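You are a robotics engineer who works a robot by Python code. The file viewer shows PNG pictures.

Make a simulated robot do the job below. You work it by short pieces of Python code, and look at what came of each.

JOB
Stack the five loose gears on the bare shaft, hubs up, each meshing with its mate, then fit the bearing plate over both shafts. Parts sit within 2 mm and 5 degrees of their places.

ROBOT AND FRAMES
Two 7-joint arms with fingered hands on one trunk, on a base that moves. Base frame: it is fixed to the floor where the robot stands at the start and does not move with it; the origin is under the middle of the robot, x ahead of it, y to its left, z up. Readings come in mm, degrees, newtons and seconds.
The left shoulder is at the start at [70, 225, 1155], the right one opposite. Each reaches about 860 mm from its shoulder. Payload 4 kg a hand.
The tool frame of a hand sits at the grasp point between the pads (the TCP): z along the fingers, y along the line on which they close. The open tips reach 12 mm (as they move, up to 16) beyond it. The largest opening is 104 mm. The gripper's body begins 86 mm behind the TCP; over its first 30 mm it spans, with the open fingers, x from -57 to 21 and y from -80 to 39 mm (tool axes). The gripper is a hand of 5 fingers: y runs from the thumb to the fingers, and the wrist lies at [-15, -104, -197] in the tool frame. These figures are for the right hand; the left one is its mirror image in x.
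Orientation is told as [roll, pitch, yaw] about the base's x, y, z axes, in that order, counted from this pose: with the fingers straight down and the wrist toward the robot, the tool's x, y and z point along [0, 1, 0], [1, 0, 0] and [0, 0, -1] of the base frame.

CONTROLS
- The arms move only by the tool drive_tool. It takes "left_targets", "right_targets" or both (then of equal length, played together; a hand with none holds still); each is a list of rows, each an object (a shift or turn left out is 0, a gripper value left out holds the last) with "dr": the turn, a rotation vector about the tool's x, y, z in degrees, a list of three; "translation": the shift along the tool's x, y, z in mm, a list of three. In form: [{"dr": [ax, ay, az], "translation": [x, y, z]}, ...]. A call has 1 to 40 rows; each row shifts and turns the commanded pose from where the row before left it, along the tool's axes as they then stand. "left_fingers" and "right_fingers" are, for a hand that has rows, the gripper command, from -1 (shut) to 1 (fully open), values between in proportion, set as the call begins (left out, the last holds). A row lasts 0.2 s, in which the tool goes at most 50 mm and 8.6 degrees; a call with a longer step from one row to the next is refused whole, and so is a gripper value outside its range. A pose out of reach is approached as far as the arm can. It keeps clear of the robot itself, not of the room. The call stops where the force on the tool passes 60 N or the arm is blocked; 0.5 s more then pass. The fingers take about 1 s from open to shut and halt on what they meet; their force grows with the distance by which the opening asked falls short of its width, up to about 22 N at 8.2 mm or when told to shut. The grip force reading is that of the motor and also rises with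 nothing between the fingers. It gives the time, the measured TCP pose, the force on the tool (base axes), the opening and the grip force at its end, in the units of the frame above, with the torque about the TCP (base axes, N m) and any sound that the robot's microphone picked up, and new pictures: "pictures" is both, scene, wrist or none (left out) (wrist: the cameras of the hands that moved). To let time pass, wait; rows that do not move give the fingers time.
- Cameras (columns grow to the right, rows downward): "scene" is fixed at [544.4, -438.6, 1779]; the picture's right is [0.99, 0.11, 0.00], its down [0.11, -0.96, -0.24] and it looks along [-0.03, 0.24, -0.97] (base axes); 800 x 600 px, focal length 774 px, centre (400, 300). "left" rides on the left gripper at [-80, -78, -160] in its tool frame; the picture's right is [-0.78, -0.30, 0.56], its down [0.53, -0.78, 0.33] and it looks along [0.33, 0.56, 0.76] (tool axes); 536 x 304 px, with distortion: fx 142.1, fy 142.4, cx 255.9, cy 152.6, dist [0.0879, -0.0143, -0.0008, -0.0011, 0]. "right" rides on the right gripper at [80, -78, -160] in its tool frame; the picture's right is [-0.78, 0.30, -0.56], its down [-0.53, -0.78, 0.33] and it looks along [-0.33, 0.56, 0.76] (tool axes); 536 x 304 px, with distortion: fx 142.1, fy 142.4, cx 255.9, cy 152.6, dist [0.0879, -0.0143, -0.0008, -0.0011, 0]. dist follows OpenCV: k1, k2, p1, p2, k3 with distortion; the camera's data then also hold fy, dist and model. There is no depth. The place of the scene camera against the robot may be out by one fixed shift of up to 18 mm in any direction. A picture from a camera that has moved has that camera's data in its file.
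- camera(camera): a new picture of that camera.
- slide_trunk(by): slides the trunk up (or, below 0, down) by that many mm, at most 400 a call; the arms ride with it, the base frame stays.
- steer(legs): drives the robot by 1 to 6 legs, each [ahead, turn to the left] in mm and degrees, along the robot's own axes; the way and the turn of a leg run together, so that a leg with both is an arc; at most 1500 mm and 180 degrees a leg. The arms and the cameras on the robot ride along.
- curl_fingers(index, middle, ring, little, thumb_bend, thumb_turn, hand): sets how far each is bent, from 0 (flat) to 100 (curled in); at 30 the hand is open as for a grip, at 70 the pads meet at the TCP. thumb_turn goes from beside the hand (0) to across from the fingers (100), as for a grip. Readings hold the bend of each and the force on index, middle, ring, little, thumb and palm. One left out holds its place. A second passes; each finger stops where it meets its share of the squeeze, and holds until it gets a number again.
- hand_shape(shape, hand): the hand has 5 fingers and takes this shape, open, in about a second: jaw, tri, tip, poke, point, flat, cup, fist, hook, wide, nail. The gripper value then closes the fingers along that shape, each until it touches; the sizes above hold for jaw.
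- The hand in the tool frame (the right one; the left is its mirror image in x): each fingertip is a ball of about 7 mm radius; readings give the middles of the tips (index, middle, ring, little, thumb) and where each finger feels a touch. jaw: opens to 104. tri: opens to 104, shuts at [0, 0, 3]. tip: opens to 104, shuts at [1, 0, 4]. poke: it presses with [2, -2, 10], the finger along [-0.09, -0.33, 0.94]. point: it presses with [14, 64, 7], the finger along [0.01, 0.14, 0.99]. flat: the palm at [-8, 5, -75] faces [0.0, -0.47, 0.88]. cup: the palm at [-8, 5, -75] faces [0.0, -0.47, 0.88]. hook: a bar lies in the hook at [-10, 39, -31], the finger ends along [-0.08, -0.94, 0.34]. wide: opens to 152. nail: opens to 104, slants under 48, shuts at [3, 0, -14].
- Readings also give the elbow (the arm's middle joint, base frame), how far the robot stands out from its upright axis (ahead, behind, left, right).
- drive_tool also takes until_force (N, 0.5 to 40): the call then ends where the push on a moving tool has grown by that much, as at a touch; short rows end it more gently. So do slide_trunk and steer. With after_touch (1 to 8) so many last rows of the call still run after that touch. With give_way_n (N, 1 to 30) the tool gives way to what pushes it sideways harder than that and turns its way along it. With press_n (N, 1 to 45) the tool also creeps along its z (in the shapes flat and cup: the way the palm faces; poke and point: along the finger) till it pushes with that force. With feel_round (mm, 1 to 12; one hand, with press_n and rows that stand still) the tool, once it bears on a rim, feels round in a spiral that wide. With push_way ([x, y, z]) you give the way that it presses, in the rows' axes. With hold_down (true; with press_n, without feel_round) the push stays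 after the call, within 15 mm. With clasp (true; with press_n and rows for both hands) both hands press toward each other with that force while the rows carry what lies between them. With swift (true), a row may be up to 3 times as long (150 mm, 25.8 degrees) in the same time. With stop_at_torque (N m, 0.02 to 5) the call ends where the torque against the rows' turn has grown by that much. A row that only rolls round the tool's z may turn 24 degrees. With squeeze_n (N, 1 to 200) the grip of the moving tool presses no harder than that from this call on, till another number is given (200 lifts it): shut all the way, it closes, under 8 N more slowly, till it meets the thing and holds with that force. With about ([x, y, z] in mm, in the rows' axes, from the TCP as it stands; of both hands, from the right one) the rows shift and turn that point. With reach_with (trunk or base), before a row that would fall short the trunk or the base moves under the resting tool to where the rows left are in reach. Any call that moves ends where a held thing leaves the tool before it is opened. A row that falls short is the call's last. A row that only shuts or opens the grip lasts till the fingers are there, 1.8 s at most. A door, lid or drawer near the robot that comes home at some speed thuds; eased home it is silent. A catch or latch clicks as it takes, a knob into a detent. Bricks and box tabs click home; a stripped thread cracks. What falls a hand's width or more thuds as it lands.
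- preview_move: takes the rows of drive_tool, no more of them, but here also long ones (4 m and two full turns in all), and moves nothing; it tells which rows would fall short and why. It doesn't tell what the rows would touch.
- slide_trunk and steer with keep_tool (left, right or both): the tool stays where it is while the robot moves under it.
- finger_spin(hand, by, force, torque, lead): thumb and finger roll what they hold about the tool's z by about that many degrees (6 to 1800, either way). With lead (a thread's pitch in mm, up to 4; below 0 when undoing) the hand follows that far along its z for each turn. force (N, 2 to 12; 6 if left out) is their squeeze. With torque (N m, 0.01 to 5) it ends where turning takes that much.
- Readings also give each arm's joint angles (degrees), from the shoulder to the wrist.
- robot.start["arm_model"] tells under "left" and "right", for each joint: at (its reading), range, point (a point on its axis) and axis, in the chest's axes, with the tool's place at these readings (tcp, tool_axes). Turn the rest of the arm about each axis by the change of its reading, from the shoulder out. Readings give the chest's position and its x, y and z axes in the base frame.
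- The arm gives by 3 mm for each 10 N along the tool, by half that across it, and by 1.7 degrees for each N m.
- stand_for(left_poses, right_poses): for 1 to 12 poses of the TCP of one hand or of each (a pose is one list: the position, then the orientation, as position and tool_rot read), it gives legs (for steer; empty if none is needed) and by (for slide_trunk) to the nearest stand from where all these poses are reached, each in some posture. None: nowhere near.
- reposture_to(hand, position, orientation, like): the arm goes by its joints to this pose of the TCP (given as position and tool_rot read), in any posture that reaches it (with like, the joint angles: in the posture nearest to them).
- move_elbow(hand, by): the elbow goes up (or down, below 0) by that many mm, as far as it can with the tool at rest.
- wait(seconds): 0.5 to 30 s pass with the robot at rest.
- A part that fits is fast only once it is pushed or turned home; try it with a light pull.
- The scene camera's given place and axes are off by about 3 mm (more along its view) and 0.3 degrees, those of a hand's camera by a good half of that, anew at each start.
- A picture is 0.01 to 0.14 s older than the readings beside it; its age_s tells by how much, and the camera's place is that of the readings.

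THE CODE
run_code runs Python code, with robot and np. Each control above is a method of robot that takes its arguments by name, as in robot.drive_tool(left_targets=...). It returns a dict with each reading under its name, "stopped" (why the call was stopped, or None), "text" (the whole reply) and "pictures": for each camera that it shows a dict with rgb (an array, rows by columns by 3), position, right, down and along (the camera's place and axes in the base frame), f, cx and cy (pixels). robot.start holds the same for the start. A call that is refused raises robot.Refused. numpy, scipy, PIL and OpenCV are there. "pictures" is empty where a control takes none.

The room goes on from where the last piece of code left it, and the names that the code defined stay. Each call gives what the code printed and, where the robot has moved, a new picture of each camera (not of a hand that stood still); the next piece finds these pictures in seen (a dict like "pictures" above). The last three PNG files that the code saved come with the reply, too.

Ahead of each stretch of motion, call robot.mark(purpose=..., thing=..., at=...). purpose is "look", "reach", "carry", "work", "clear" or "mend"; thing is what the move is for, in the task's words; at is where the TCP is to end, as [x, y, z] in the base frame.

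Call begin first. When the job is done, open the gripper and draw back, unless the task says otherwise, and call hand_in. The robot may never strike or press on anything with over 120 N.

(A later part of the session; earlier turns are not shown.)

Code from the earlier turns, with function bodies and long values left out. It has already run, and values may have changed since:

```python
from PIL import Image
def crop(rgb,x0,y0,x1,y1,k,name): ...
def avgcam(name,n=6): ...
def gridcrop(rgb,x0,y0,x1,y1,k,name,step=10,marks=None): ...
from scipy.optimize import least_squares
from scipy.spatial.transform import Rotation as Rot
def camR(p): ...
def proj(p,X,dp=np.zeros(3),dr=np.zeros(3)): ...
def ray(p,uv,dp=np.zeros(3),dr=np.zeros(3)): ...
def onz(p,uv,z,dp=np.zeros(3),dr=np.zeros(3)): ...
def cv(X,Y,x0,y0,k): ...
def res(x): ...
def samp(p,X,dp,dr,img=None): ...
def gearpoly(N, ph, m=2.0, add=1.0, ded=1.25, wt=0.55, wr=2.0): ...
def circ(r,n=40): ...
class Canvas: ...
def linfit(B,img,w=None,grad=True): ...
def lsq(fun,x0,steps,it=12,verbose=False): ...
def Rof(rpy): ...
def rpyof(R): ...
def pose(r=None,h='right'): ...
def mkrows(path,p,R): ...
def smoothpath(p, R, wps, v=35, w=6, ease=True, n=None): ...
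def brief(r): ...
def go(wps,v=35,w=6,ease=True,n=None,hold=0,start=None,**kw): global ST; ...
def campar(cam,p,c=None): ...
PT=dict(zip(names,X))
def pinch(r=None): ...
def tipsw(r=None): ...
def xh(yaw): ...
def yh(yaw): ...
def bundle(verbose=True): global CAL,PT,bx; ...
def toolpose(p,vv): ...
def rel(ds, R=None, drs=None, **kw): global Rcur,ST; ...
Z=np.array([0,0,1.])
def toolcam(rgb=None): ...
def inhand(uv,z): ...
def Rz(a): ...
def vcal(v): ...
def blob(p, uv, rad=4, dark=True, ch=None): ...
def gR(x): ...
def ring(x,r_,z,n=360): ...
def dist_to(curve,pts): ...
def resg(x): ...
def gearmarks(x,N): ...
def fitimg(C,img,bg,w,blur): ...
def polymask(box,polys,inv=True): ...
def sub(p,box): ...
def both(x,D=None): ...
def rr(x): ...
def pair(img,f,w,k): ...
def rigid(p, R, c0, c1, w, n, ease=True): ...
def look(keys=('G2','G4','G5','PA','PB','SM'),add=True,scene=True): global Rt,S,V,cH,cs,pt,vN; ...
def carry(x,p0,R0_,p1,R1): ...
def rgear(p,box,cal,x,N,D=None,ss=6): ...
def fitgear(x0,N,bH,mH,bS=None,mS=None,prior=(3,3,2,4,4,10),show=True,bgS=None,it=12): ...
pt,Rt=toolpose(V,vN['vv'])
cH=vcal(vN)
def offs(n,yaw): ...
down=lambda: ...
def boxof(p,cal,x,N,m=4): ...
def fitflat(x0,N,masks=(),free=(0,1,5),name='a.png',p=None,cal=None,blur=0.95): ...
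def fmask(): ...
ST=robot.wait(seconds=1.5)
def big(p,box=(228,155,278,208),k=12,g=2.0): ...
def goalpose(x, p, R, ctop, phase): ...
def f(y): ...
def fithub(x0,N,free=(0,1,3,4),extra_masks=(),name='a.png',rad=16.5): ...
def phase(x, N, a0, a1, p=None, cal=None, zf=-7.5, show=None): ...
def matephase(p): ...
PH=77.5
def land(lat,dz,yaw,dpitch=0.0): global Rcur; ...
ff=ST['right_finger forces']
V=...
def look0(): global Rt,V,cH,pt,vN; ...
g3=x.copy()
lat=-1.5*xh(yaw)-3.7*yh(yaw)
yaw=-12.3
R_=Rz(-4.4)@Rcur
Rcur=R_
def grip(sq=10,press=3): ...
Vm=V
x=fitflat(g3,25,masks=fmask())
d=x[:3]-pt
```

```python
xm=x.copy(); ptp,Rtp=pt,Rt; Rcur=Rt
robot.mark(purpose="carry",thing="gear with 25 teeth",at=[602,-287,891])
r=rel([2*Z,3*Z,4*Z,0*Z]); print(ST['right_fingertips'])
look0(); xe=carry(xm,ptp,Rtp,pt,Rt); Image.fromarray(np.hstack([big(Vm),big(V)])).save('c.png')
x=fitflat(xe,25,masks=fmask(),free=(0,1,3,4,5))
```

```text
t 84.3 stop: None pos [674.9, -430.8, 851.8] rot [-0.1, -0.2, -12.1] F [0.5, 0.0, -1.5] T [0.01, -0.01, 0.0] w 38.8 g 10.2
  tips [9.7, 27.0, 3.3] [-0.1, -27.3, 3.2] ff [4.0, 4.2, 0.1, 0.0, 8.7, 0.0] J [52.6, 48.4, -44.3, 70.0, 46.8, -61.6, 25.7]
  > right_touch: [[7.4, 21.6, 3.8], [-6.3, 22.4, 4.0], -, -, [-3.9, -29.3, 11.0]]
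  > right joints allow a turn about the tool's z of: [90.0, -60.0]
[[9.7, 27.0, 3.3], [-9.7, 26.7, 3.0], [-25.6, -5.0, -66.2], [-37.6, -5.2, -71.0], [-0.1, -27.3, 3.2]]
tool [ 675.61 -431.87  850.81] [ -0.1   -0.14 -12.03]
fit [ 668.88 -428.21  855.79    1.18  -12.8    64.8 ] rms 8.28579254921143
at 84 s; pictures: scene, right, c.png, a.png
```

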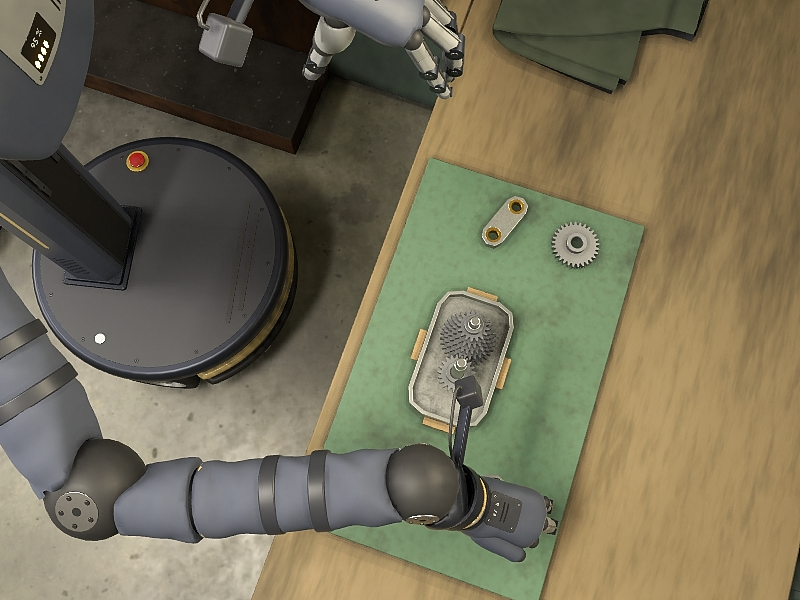

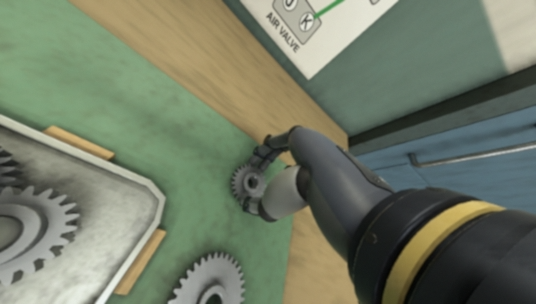

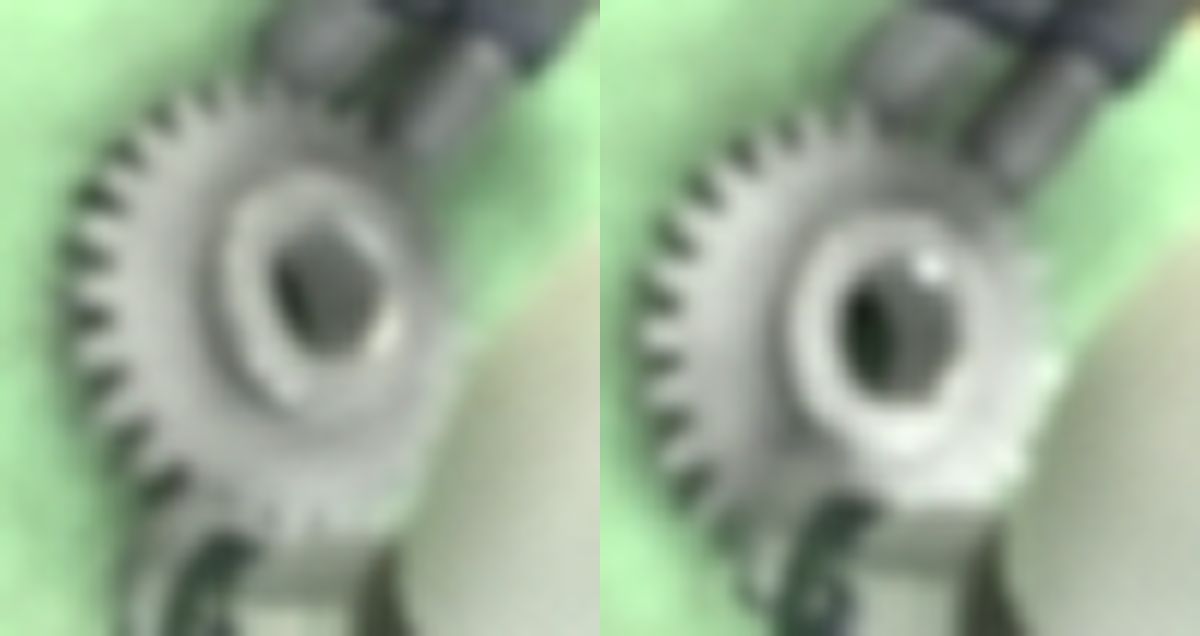

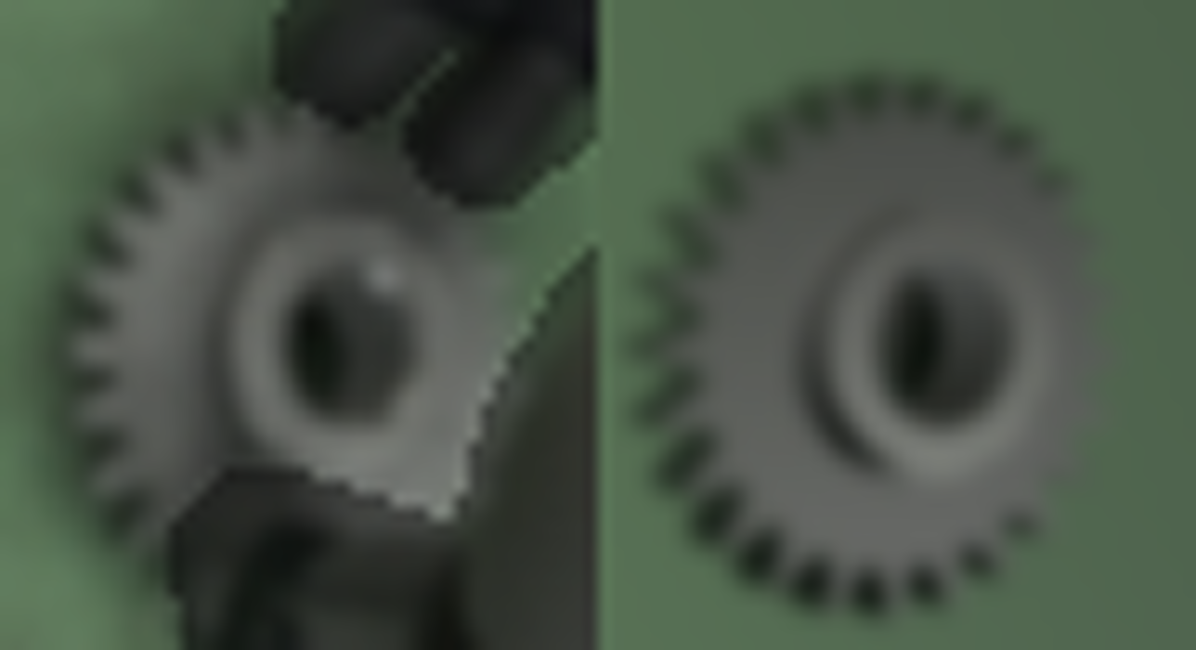

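```python
r=rel([3*Z,3*Z,0*Z,0*Z],right_fingers=-1,squeeze_n=14); print(ST['right_fingertips'])
Va=avgcam('right',4)
ST=robot.wait(seconds=1.5); brief(ST); print(ST['right_fingertips'])
look0(); Image.fromarray(np.hstack([big(Va),big(V)])).save('c.png')
print(np.abs(sub(V,(235,160,270,200)).astype(float)-sub(Va,(235,160,270,200))).mean())
```

```text
t 85.2 stop: None pos [675.8, -430.9, 855.0] rot [-0.1, -0.2, -12.1] F [-0.3, 0.6, -2.0] T [0.0, 0.02, 0.02] w 35.7 g 14.3
  tips [9.3, 25.6, 3.5] [-0.1, -27.3, 3.2] ff [6.5, 7.4, 0.0, 0.1, 13.3, 0.1] J [53.0, 48.5, -44.1, 70.3, 46.8, -62.2, 25.7]
  > left_mean force: [0.05, -0.06, 0.13]
  > right_mean force: [-0.15, -0.02, -1.45]
  > right_touch: [[6.2, 21.8, 3.9], [-7.1, 21.7, 5.7], -, -, [-4.4, -29.2, 11.5]]
  > right joints allow a turn about the tool's z of: [90.0, -60.0]
[[9.3, 25.6, 3.5], [-7.7, 27.6, 4.3], [-25.6, -5.0, -66.2], [-37.6, -5.2, -71.0], [-0.1, -27.3, 3.2]]
t 86.7 stop: None pos [675.9, -430.7, 855.0] rot [-0.1, -0.2, -12.1] F [0.3, 1.3, -1.2] T [-0.01, 0.0, -0.01] w 35.7 g 13.5
  tips [9.3, 25.6, 3.5] [-0.1, -27.3, 3.2] ff [6.8, 7.3, 0.0, 0.1, 13.6, 0.0] J [53.0, 48.5, -44.2, 70.3, 46.8, -62.2, 25.7]
  > left_mean force: [-0.16, 0.14, -0.01]
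  > right_mean force: [-0.01, 0.09, -1.43]
  > right_touch: [[7.5, 22.2, 4.3], [-8.5, 21.7, 4.9], -, -, [-2.6, -29.7, 11.0]]
[[9.3, 25.6, 3.5], [-10.2, 26.9, 4.1], [-25.6, -5.0, -66.2], [-37.6, -5.2, -71.0], [-0.1, -27.3, 3.2]]
tool [ 675.92 -431.52  854.73] [ -0.07  -0.19 -12.07]
2.3854761904761905
at 87 s; pictures: scene, right, c.png
```

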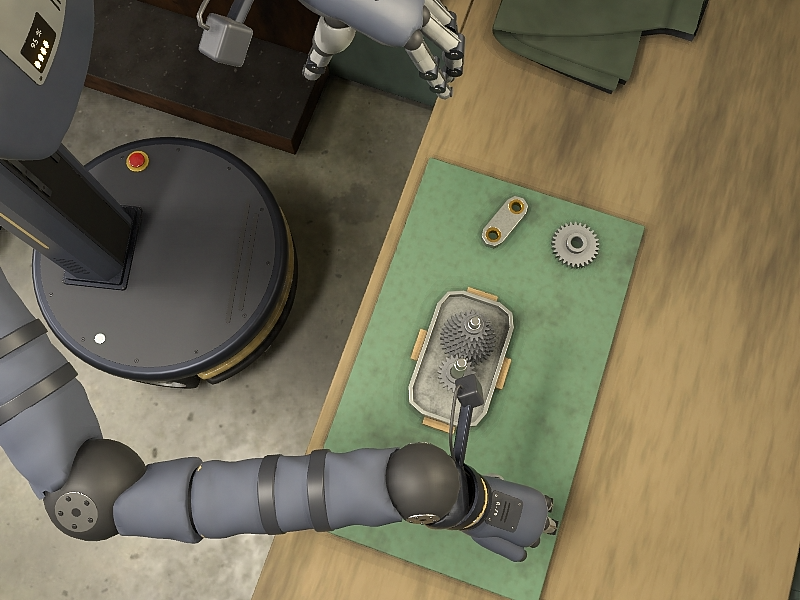

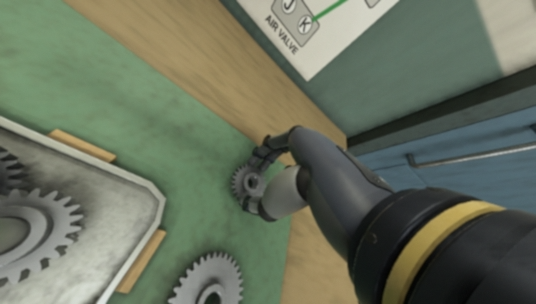

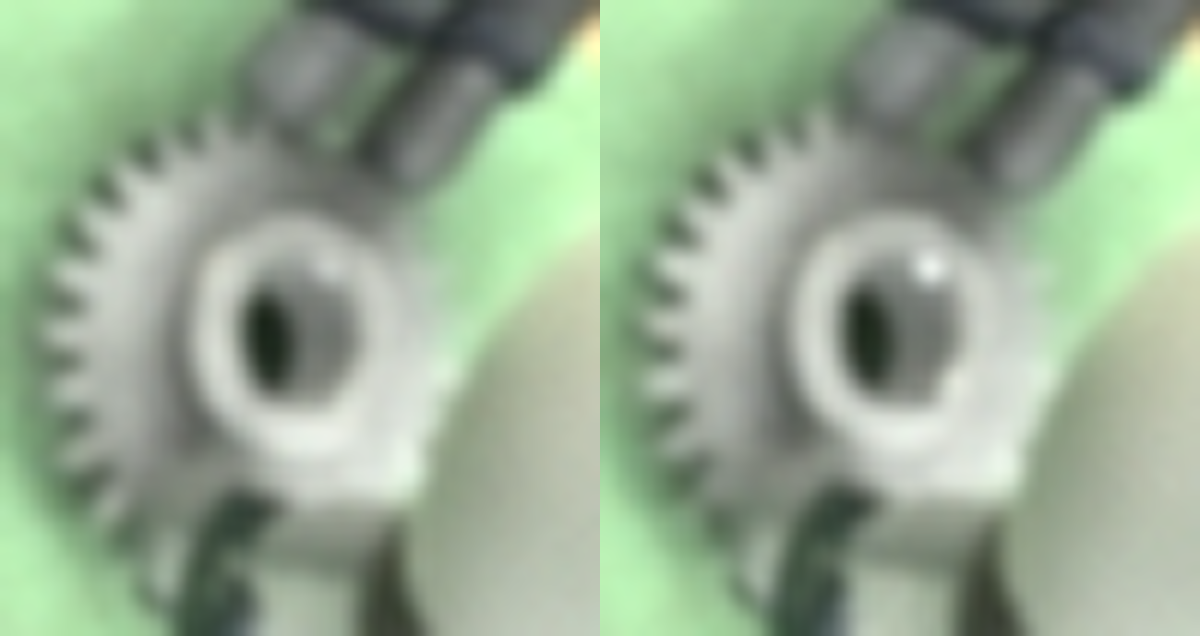

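```python
Va=V
ST=robot.wait(seconds=2); brief(ST); print(ST['right_fingertips'])
look0(); Image.fromarray(np.hstack([big(Va),big(V)])).save('c.png')
print(np.abs(sub(V,(235,160,270,200)).astype(float)-sub(Va,(235,160,270,200))).mean())
x0=np.r_[pt-4.5*yh(yaw)+2.0*Z,0,-7,74]
x=fitflat(x0,25,masks=fmask(),free=(0,1,3,4,5)); d=x[:3]-pt; print('gear from TCP',d@xh(yaw),d@yh(yaw),d[2])
print('tips in gear frame',(pt+np.array(ST['right_fingertips'])[[0,1,4]]@Rt.T-x[:3])@gR(x))
gridcrop(np.clip(V['rgb']*1.7,0,255).astype(np.uint8),222,150,282,212,16,'b.png',marks=list(proj(V,gearmarks(x,25),*cH)))
```

```text
t 88.7 stop: None pos [675.8, -430.8, 855.0] rot [-0.1, -0.2, -12.1] F [0.2, 0.4, -1.6] T [0.06, 0.01, -0.06] w 35.9 g 13.9
  tips [9.3, 25.6, 3.5] [-0.1, -27.3, 3.2] ff [7.1, 8.3, 0.0, 0.0, 13.8, 0.0] J [53.0, 48.5, -44.2, 70.3, 46.8, -62.2, 25.7]
  > left_mean force: [-0.07, 0.04, 0.0]
  > right_mean force: [-0.11, 0.06, -1.51]
  > right_touch: [[6.6, 21.8, 4.3], [-8.5, 23.4, 4.8], -, -, [-4.3, -28.6, 11.2]]
[[9.3, 25.6, 3.5], [-9.1, 27.2, 4.3], [-25.6, -5.0, -66.2], [-37.6, -5.2, -71.0], [-0.1, -27.3, 3.2]]
tool [ 675.86 -431.57  854.73] [ -0.07  -0.19 -12.07]
2.2657142857142856
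fit [ 669.62 -429.52  856.73    4.09   -9.95   75.97] rms 8.277378450587936
gear from TCP 0.679063702851101 -6.539204197893394 2.0
tips in gear frame [[  8.76 -30.58 -11.19]
 [ -9.57 -32.82 -10.25]
 [ -1.92  21.26  -1.92]]
at 89 s; pictures: scene, c.png, a.png, b.png
```

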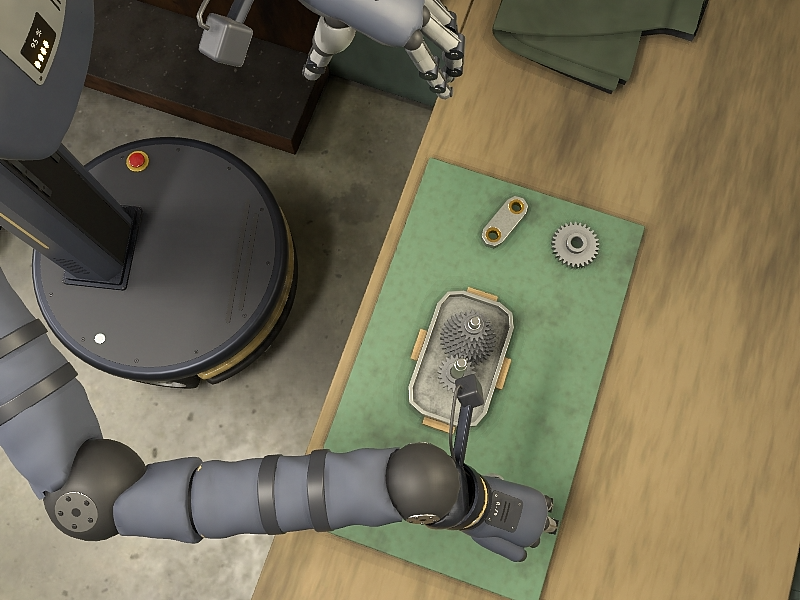

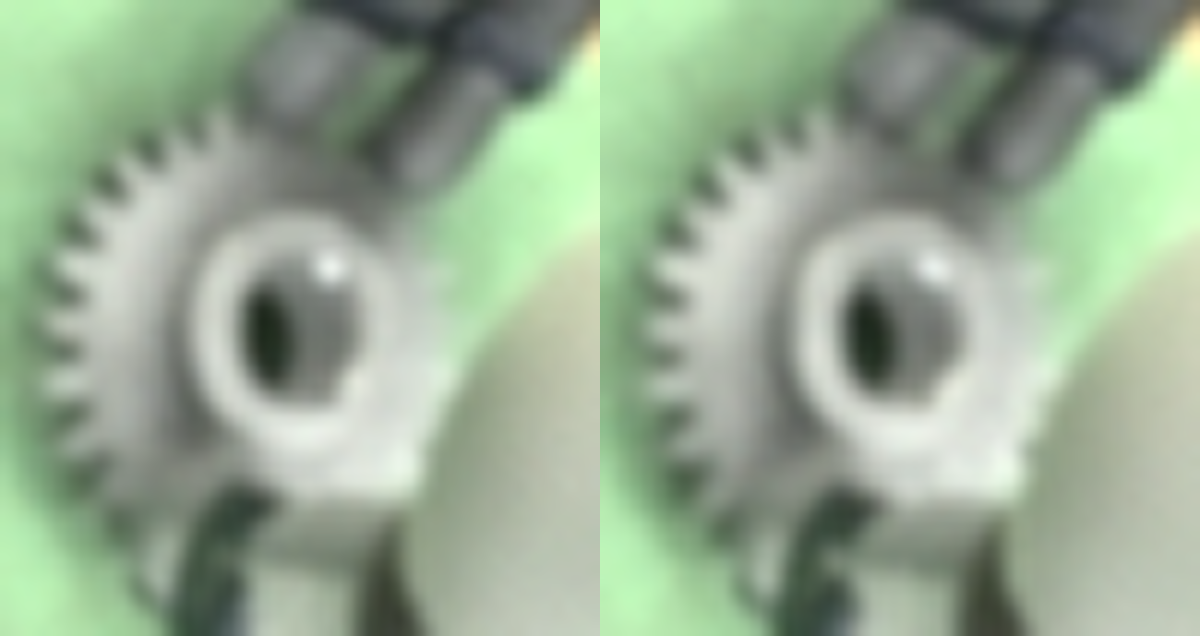

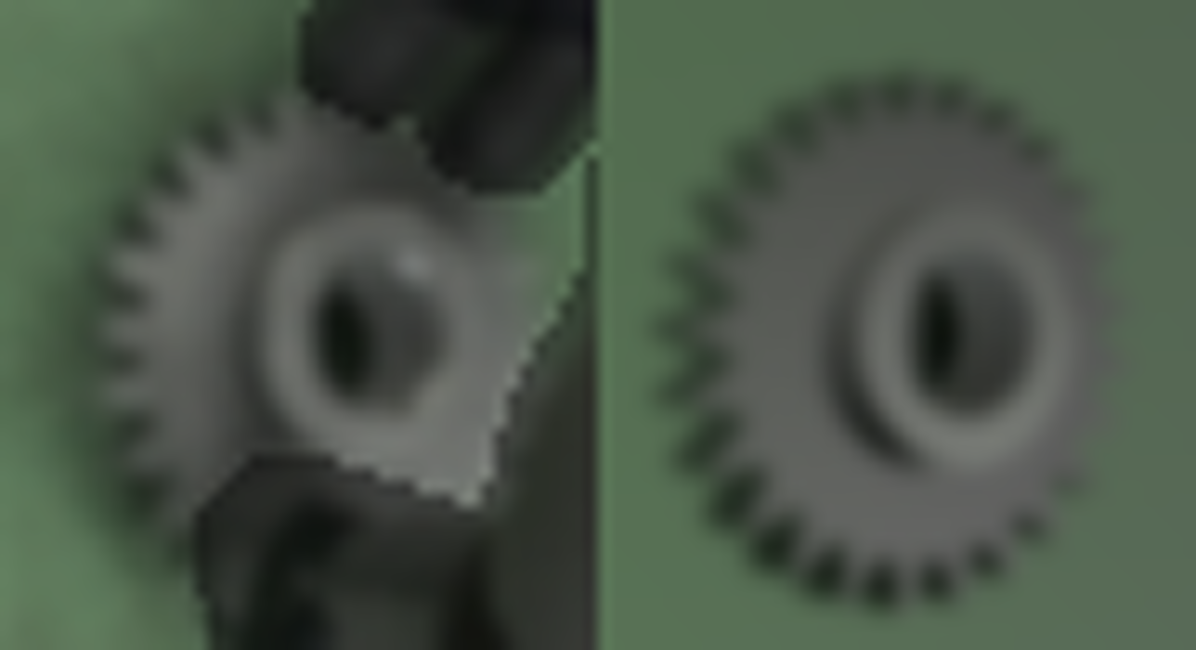

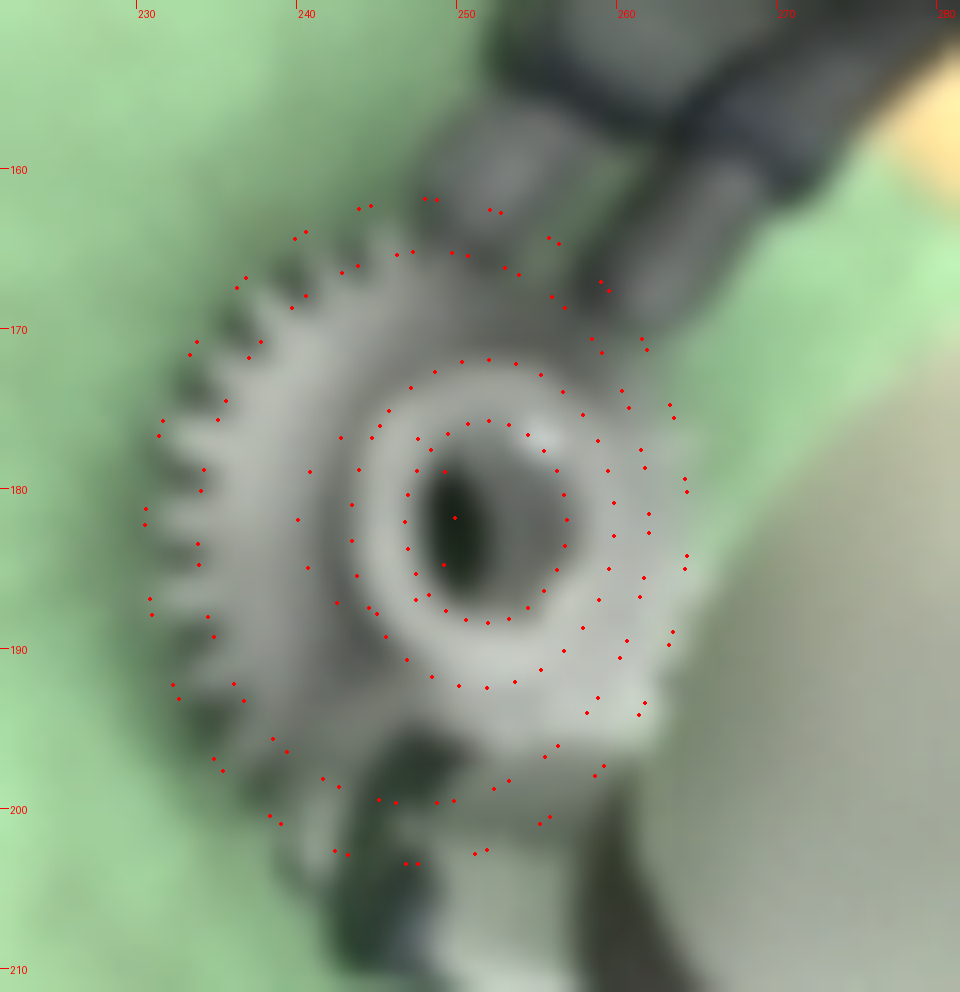

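```python
ptp,Rtp=pt,Rt; xprev=x.copy(); xprev[3:5]=[0.5,-8.5]; xprev[:2]+=[0.6,-0.5]
tg,Rg=goalpose(xprev,pt,Rt,np.r_[PT['SB'][:2],969],PH); print(tg,rpyof(Rg))
r=go([(pt+[-4,8,22],Rt),(pt+[-38,70,98],Rof([0,6,-11])),(tg+[12,-26,11],Rg),(tg,Rg)],v=21,start=(pt,Rt),hold=1); print(ST['right_fingertips'])
Rcur=Rg
look(keys=('G4','G5','PA','PB','SM'),add=False,scene=False); xe=carry(xprev,ptp,Rtp,pt,Rt); print(xe)
x=fithub(xe,25,name='b.png')
print('tips in gear frame',(pt+np.array(ST['right_fingertips'])[[0,1,4]]@Rt.T-x[:3])@gR(x))
print(x[:3]-17*gR(x)[:,2]-PT['SB'],phase(x,25,25,85),phase(x,25,60,140))
gridcrop(np.clip(V['rgb']*1.5,0,255).astype(np.uint8),195,140,295,225,12,'a.png',marks=list(proj(V,gearmarks(x,25),*cH)))
```

```text
[ 607.97 -288.7   966.2 ] [ -2.35   8.01 -10.7 ]
t 91.9 stop: None pos [606.9, -289.5, 968.7] rot [-2.6, 8.1, -10.6] F [-0.4, 0.4, -1.9] T [0.03, -0.02, 0.0] w 35.9 g 13.9
  tips [9.3, 25.6, 3.5] [-0.1, -27.3, 3.2] ff [7.0, 8.1, 0.0, 0.0, 13.5, 0.1] J [63.8, 44.3, -46.9, 94.1, 48.5, -95.6, 42.4]
  > right_touch: [[7.7, 21.9, 4.0], [-9.0, 23.1, 5.2], -, -, [-4.2, -29.5, 10.9]]
  > right joints allow a turn about the tool's z of: [120.0, -120.0]
[[9.3, 25.6, 3.5], [-9.1, 27.2, 4.3], [-25.6, -5.0, -66.2], [-37.6, -5.2, -71.0], [-0.1, -27.3, 3.2]]
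px res {'G4': [-0.7, 0.1], 'G5': [0.0, 2.8], 'PA': [0.1, -0.1], 'PB': [0.0, -0.5], 'SM': [1.0, 0.4]} vv [-2.31 -2.5   2.7   0.1  -0.01 -0.13]
tool [ 605.9 -291.   970.8] [ -2.55   8.2  -10.82]
[ 600.58 -289.55  973.61   -0.16    0.22   77.41]
hub fit [ 599.77 -289.14  973.61   -5.06    1.68   77.41] rms 3.1321316464782334
tips in gear frame [[ 10.32 -30.97  -9.13]
 [ -7.95 -33.13 -11.02]
 [ -1.37  21.04  -2.42]]
[-3.37 -3.37 10.95] [(np.float64(71.69), np.float64(3.6)), (np.float64(71.63), np.float64(3.9)), (np.float64(71.45), np.float64(4.1)), (np.float64(71.46), np.float64(3.8))] [(np.float64(73.74), np.float64(3.1)), (np.float64(73.51), np.float64(2.7)), (np.float64(73.23), np.float64(2.3)), (np.float64(72.62), np.float64(1.6))]
at 92 s; pictures: scene, right, b.png, a.png
```

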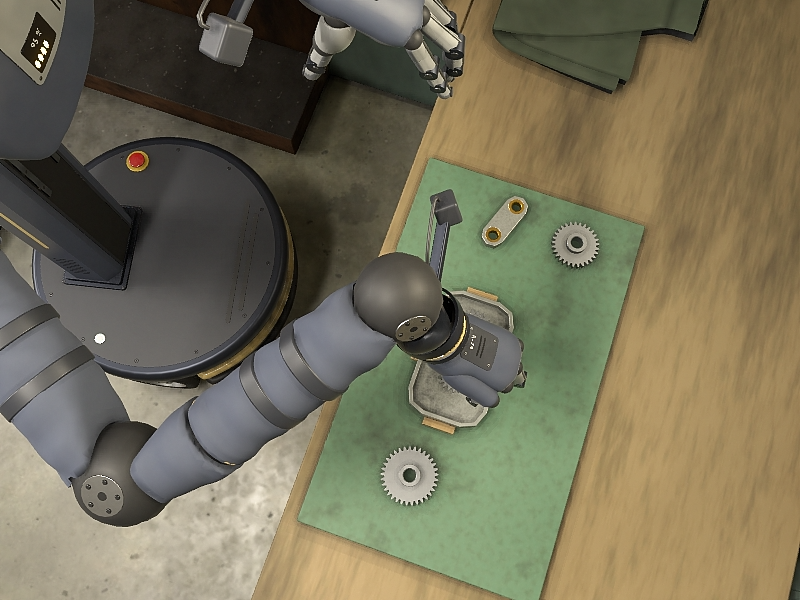

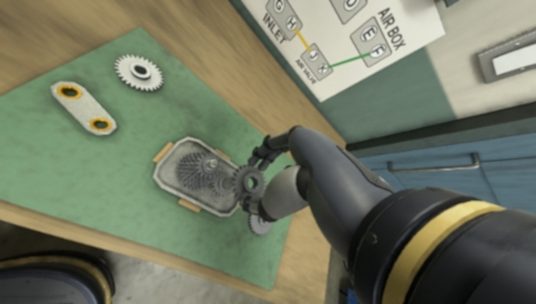

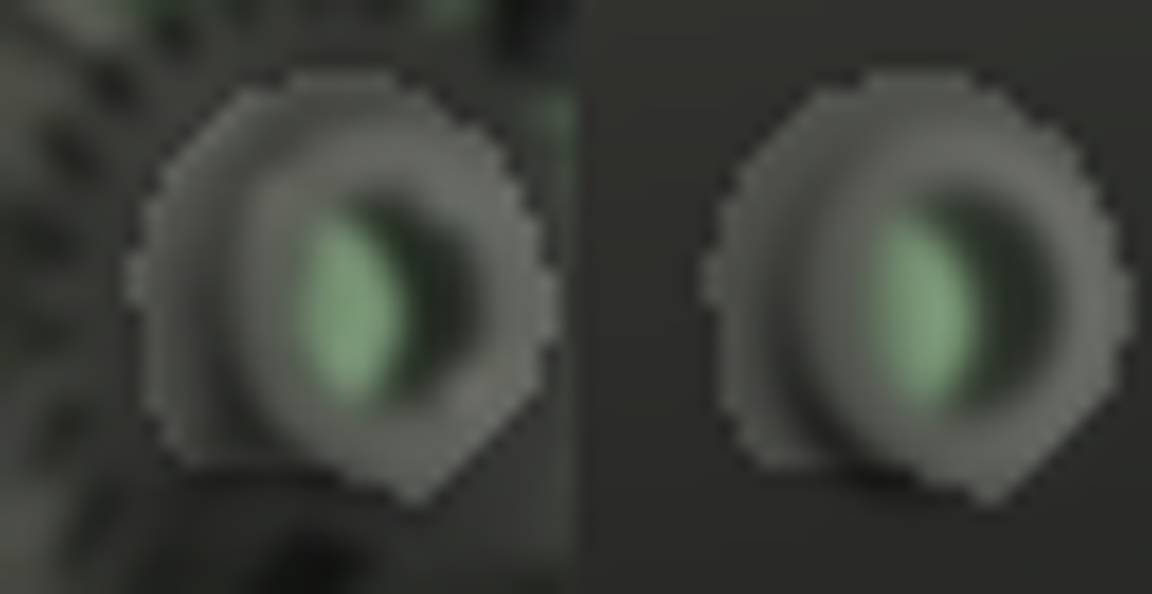

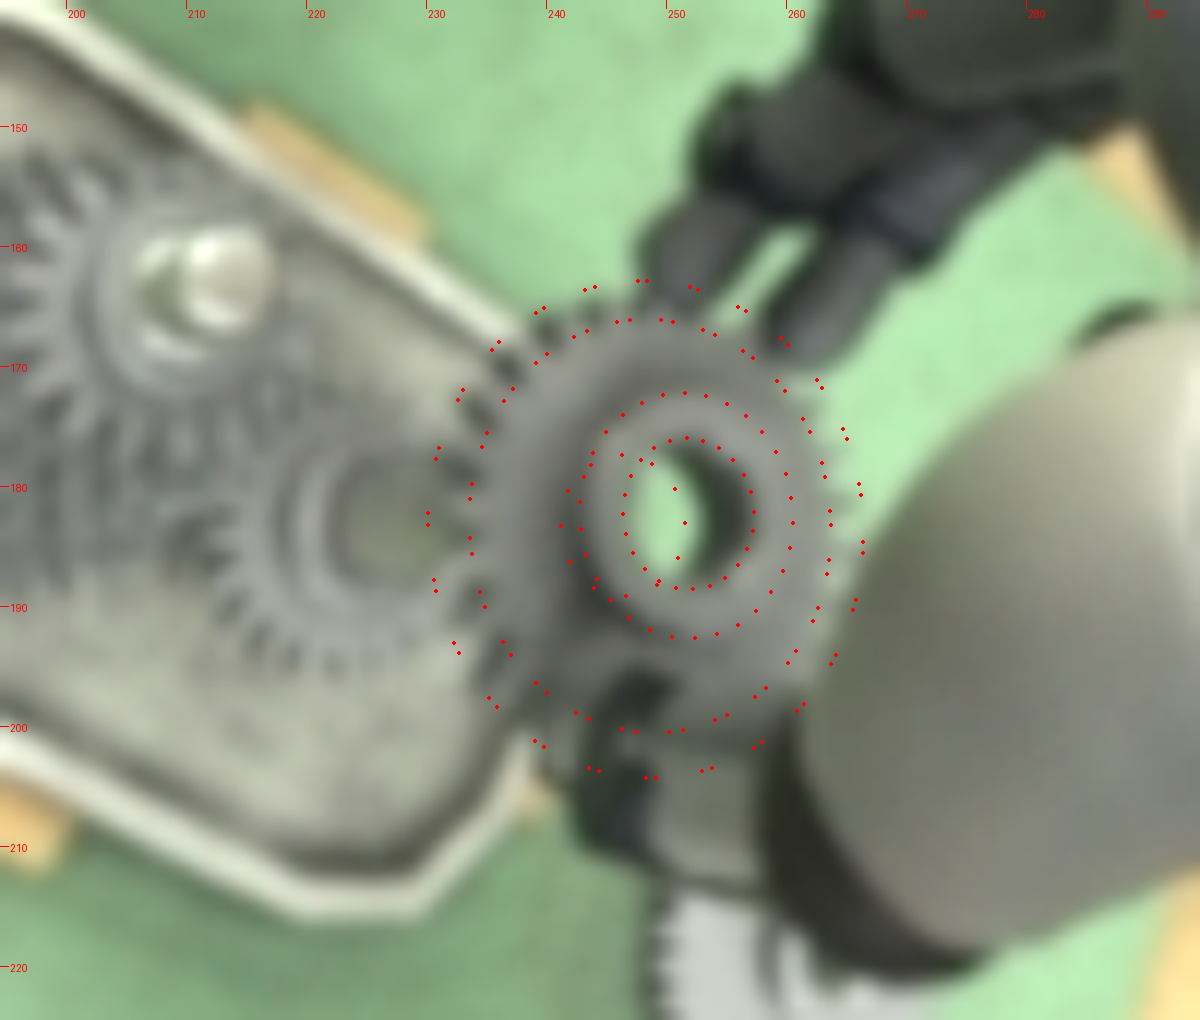

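```python
def relook(o,sig=0.2):
    global pt,Rt,cH
    keys=list(o)
    def res(vv):
        dp,dr=campar('right',V); uv=proj(V,np.array([PT[k] for k in keys]),dp+vv[:3],dr+vv[3:]); pm,Rm=pose(V['st']); a,B=toolpose(V,vv)
        return np.r_[(uv-np.array([o[k] for k in keys])).ravel()/sig,vv[:3]/.9,vv[3:]/.15,(a-pm)/.9,Rot.from_matrix(B@Rm.T).as_rotvec(degrees=True)/.15]
    s_=least_squares(res,np.zeros(6)); vN['vv']=s_.x; vN['o']=o
    print('px res',dict(zip(keys,(s_.fun[:2*len(keys)]*sig).reshape(-1,2).round(1).tolist())),'vv',s_.x)
    pt,Rt=toolpose(V,s_.x); cH=vcal(vN); print('tool',pt,rpyof(Rt))
o={k:vN['o'][k] for k in ('G4','PA','PB')}; print(vN['o']['SM']); o['SM']=np.array(cv(226,276,195,140,12))
relook(o); xe=carry(xprev,ptp,Rtp,pt,Rt); print(xe)
x=fithub(xe,25,name='b.png')
print('tips in gear frame',(pt+np.array(ST['right_fingertips'])[[0,1,4]]@Rt.T-x[:3])@gR(x))
print(x[:3]-17*gR(x)[:,2]-PT['SB'],phase(x,25,25,85),phase(x,25,60,140))
bare=np.vstack([np.c_[circ(7.8,16)+PT['SB'][:2],np.full(16,879.8)],np.c_[circ(6,16)+PT['SM'][:2],np.full(16,945.8)]])
gridcrop(np.clip(V['rgb']*1.5,0,255).astype(np.uint8),195,140,295,225,12,'a.png',marks=list(proj(V,np.vstack([gearmarks(x,25),bare]),*cH)))
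```

```text
[211.6  161.25]
px res {'G4': [-0.1, 0.2], 'PA': [-0.0, -0.1], 'PB': [0.1, -0.1], 'SM': [0.2, 0.2]} vv [-1.08 -1.32  0.47  0.02 -0.04  0.02]
tool [ 607.4  -289.91  968.68] [ -2.61   8.18 -10.67]
[ 602.08 -288.47  971.49   -0.23    0.21   77.56]
hub fit [ 601.25 -288.33  971.49   -4.14    1.26   77.56] rms 3.141439537735818
tips in gear frame [[ 10.42 -30.9   -9.4 ]
 [ -7.88 -33.06 -10.95]
 [ -1.14  21.09  -2.31]]
[-1.77 -2.29  8.8 ] [(np.float64(72.51), np.float64(3.5)), (np.float64(72.47), np.float64(3.9)), (np.float64(72.27), np.float64(4.0)), (np.float64(72.24), np.float64(3.8))] [(np.float64(74.09), np.float64(3.3)), (np.float64(73.93), np.float64(3.1)), (np.float64(73.71), np.float64(2.7)), (np.float64(73.34), np.float64(2.0))]
at 92 s; pictures: b.png, a.png
```

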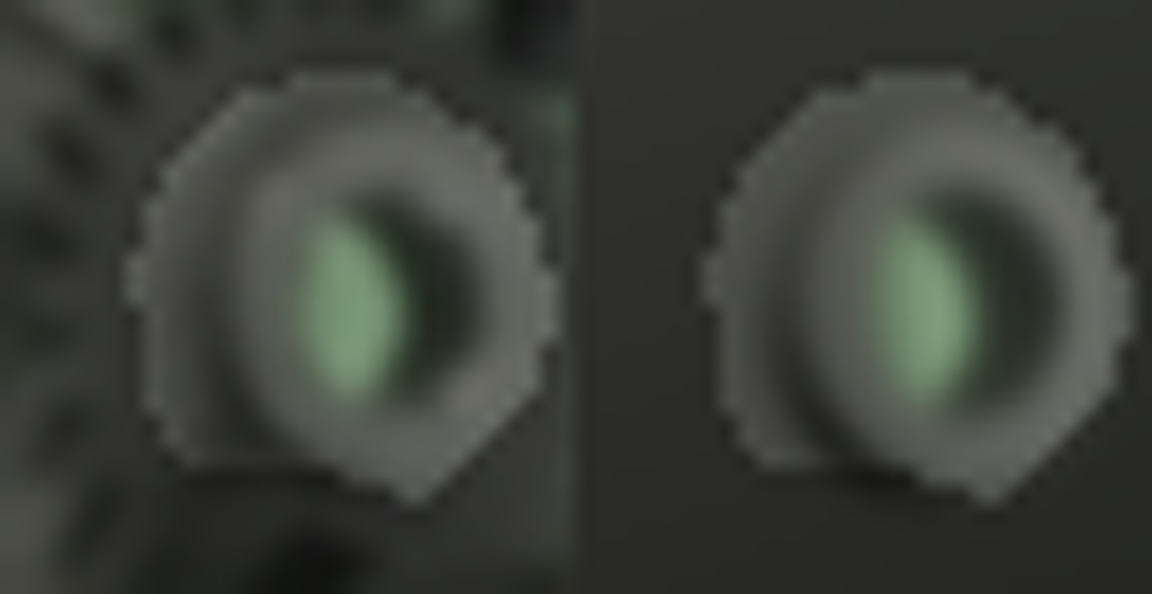

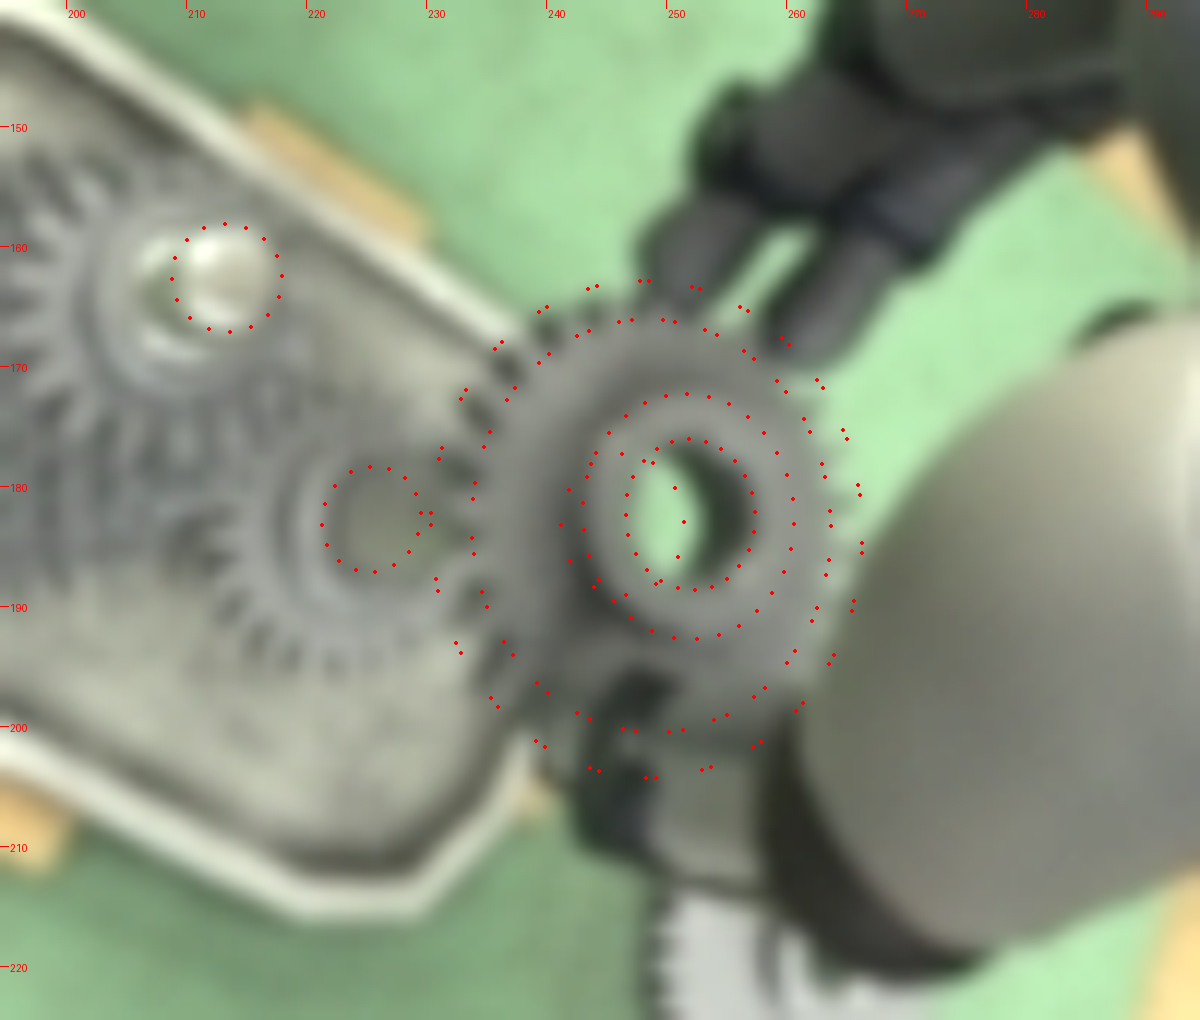

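```python
xprev=np.r_[601.5,-288.8,970.4,-3.6,1.2,73.0]; ptp,Rtp=pt,Rt; Rcur=Rt
cb=xprev[:3]-17*gR(xprev)[:,2]; print(cb-PT['SB'])
ds,drs=rigid(pt,Rt,cb,np.r_[PT['SB'][:2],cb[2]-5],np.array([3.6,-1.2,4.5]),3,False)
r=rel(list(ds)+[-3*Z]*11,drs=list(drs)+[0*Z]*11,until_force=3.5)
look(keys=('G4','PA','PB'),add=False,scene=False); xe=carry(xprev,ptp,Rtp,pt,Rt); print(xe,phase(xe,25,25,85),phase(xe,25,60,140))
gridcrop(np.clip(V['rgb']*1.5,0,255).astype(np.uint8),195,135,295,225,12,'a.png',marks=list(proj(V,gearmarks(xe,25),*cH)))
```

```text
[-1.5 -2.6  7.7]
t 95.1 stop: None pos [608.6, -287.0, 931.0] rot [1.3, 7.6, -5.8] F [-0.7, 1.3, -1.0] T [0.0, 0.02, -0.01] w 36.0 g 14.0
  tips [9.2, 24.4, 3.9] [-0.1, -27.3, 3.2] ff [6.4, 7.1, 0.0, 0.0, 13.4, 0.1] J [57.8, 46.1, -45.3, 94.2, 50.1, -87.0, 39.0]
  > right_touch: [[7.1, 21.4, 3.9], [-7.8, 22.1, 4.4], -, -, [-4.1, -29.6, 11.2]]
  > right joints allow a turn about the tool's z of: [130.0, -120.0]
px res {'G4': [-0.0, 0.1], 'PA': [-0.0, -0.1], 'PB': [0.0, -0.0]} vv [-0.25  0.48  0.57 -0.01  0.09 -0.04]
tool [ 608.75 -287.32  930.26] [ 1.23  7.63 -5.82]
[ 602.75 -286.77  931.92    0.05   -0.02   77.33] [(np.float64(76.52), np.float64(3.4)), (np.float64(76.53), np.float64(3.5)), (np.float64(76.16), np.float64(3.2)), (np.float64(75.91), np.float64(2.9))] [(np.float64(78.88), np.float64(4.1)), (np.float64(78.85), np.float64(4.0)), (np.float64(78.78), np.float64(3.7)), (np.float64(78.7), np.float64(2.7))]
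at 95 s; pictures: scene, right, a.png
```

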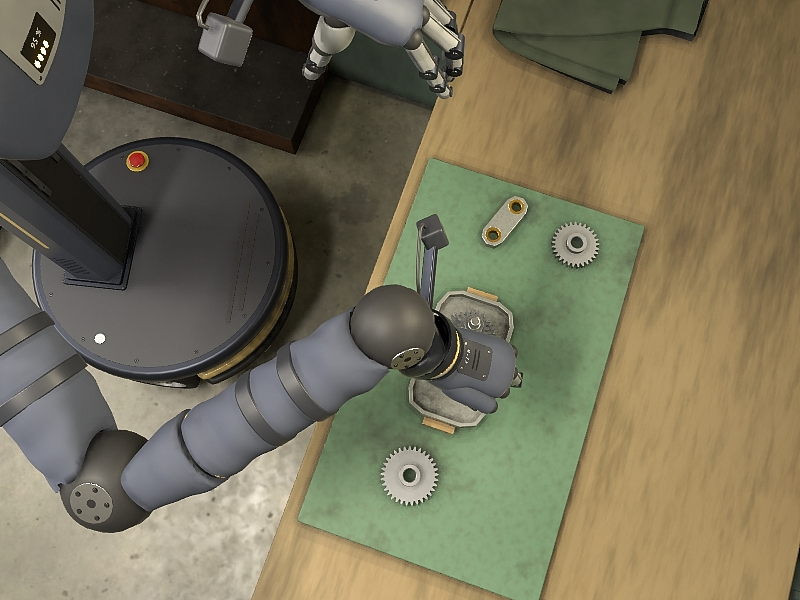

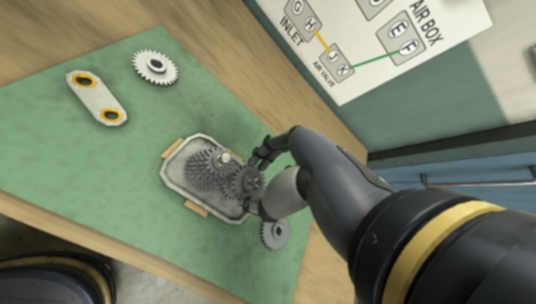

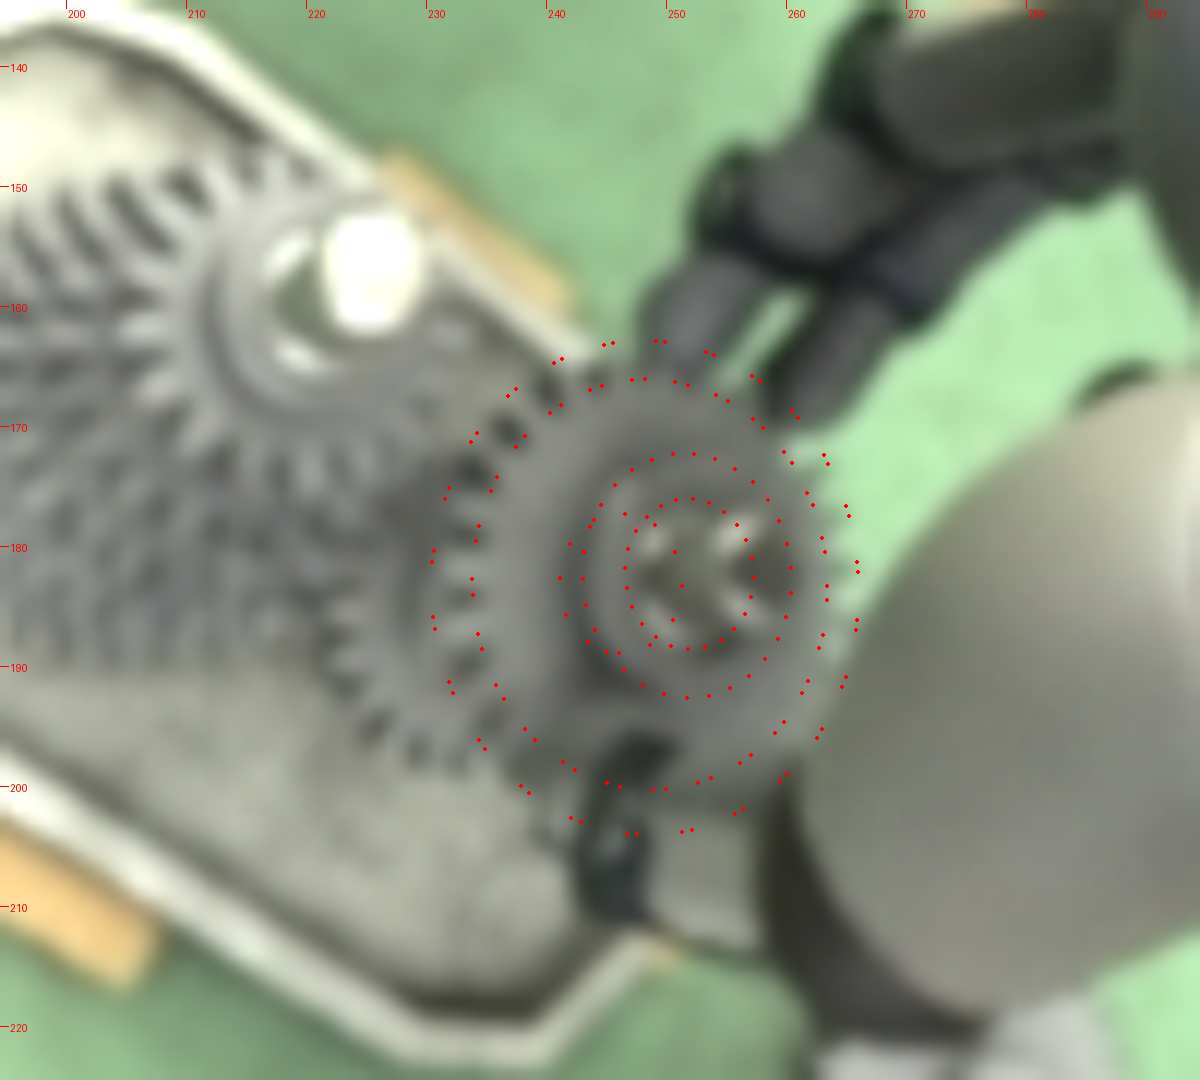

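```python
Rcur=Rt
r=rel([np.array([-0.1,0.1,-4])]+[-5*Z]*2+[-3*Z]*2+[-1.5*Z]*14,until_force=5)
look(keys=('G4','PA','PB'),add=False,scene=False); xe=carry(xprev,ptp,Rtp,pt,Rt); print(xe,phase(xe,25,25,85),phase(xe,25,60,140))
gridcrop(np.clip(V['rgb']*1.5,0,255).astype(np.uint8),195,125,295,225,11,'a.png',marks=list(proj(V,gearmarks(xe,25),*cH)))
```

```text
t 99.2 stop: stopped in row 18 (right hand): the force on the tool changed by as much as was asked; the commanded pose now lies on the row's line, as far along as the tool got pos [608.2, -286.2, 894.4] rot [1.3, 7.5, -5.8] F [-0.2, -0.8, 0.4] T [0.0, 0.02, 0.02] w 36.5 g 14.2
  tips [8.5, 24.3, 3.3] [-0.8, -28.4, 2.4] ff [6.8, 7.1, 0.0, 0.1, 13.1, 0.0] J [54.0, 45.9, -46.1, 93.6, 47.9, -82.9, 39.4]
  > right_touch: [[8.2, 20.4, 4.0], [-8.7, 22.3, 4.1], -, -, [-4.1, -29.8, 10.7]]
  > right joints allow a turn about the tool's z of: [130.0, -110.0]
  > stopped in row 18 (right hand): the force on the tool changed by as much as was asked; the commanded pose now lies on the row's line, as far along as the tool got
px res {'G4': [0.0, 0.1], 'PA': [-0.1, -0.1], 'PB': [0.1, -0.0]} vv [-1.16  0.51 -0.02  0.01  0.08 -0.01]
tool [ 608.67 -286.61  894.38] [ 1.3   7.62 -5.83]
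[ 602.67 -286.06  896.05    0.12   -0.04   77.31] [(np.float64(77.0), np.float64(0.5)), (np.float64(80.03), np.float64(0.4)), (np.float64(81.2), np.float64(0.7)), (np.float64(81.5), np.float64(1.1))] [(np.float64(79.73), np.float64(2.3)), (np.float64(79.84), np.float64(2.1)), (np.float64(79.95), np.float64(1.7)), (np.float64(79.9), np.float64(1.2))]
at 99 s; pictures: scene, right, a.png
```

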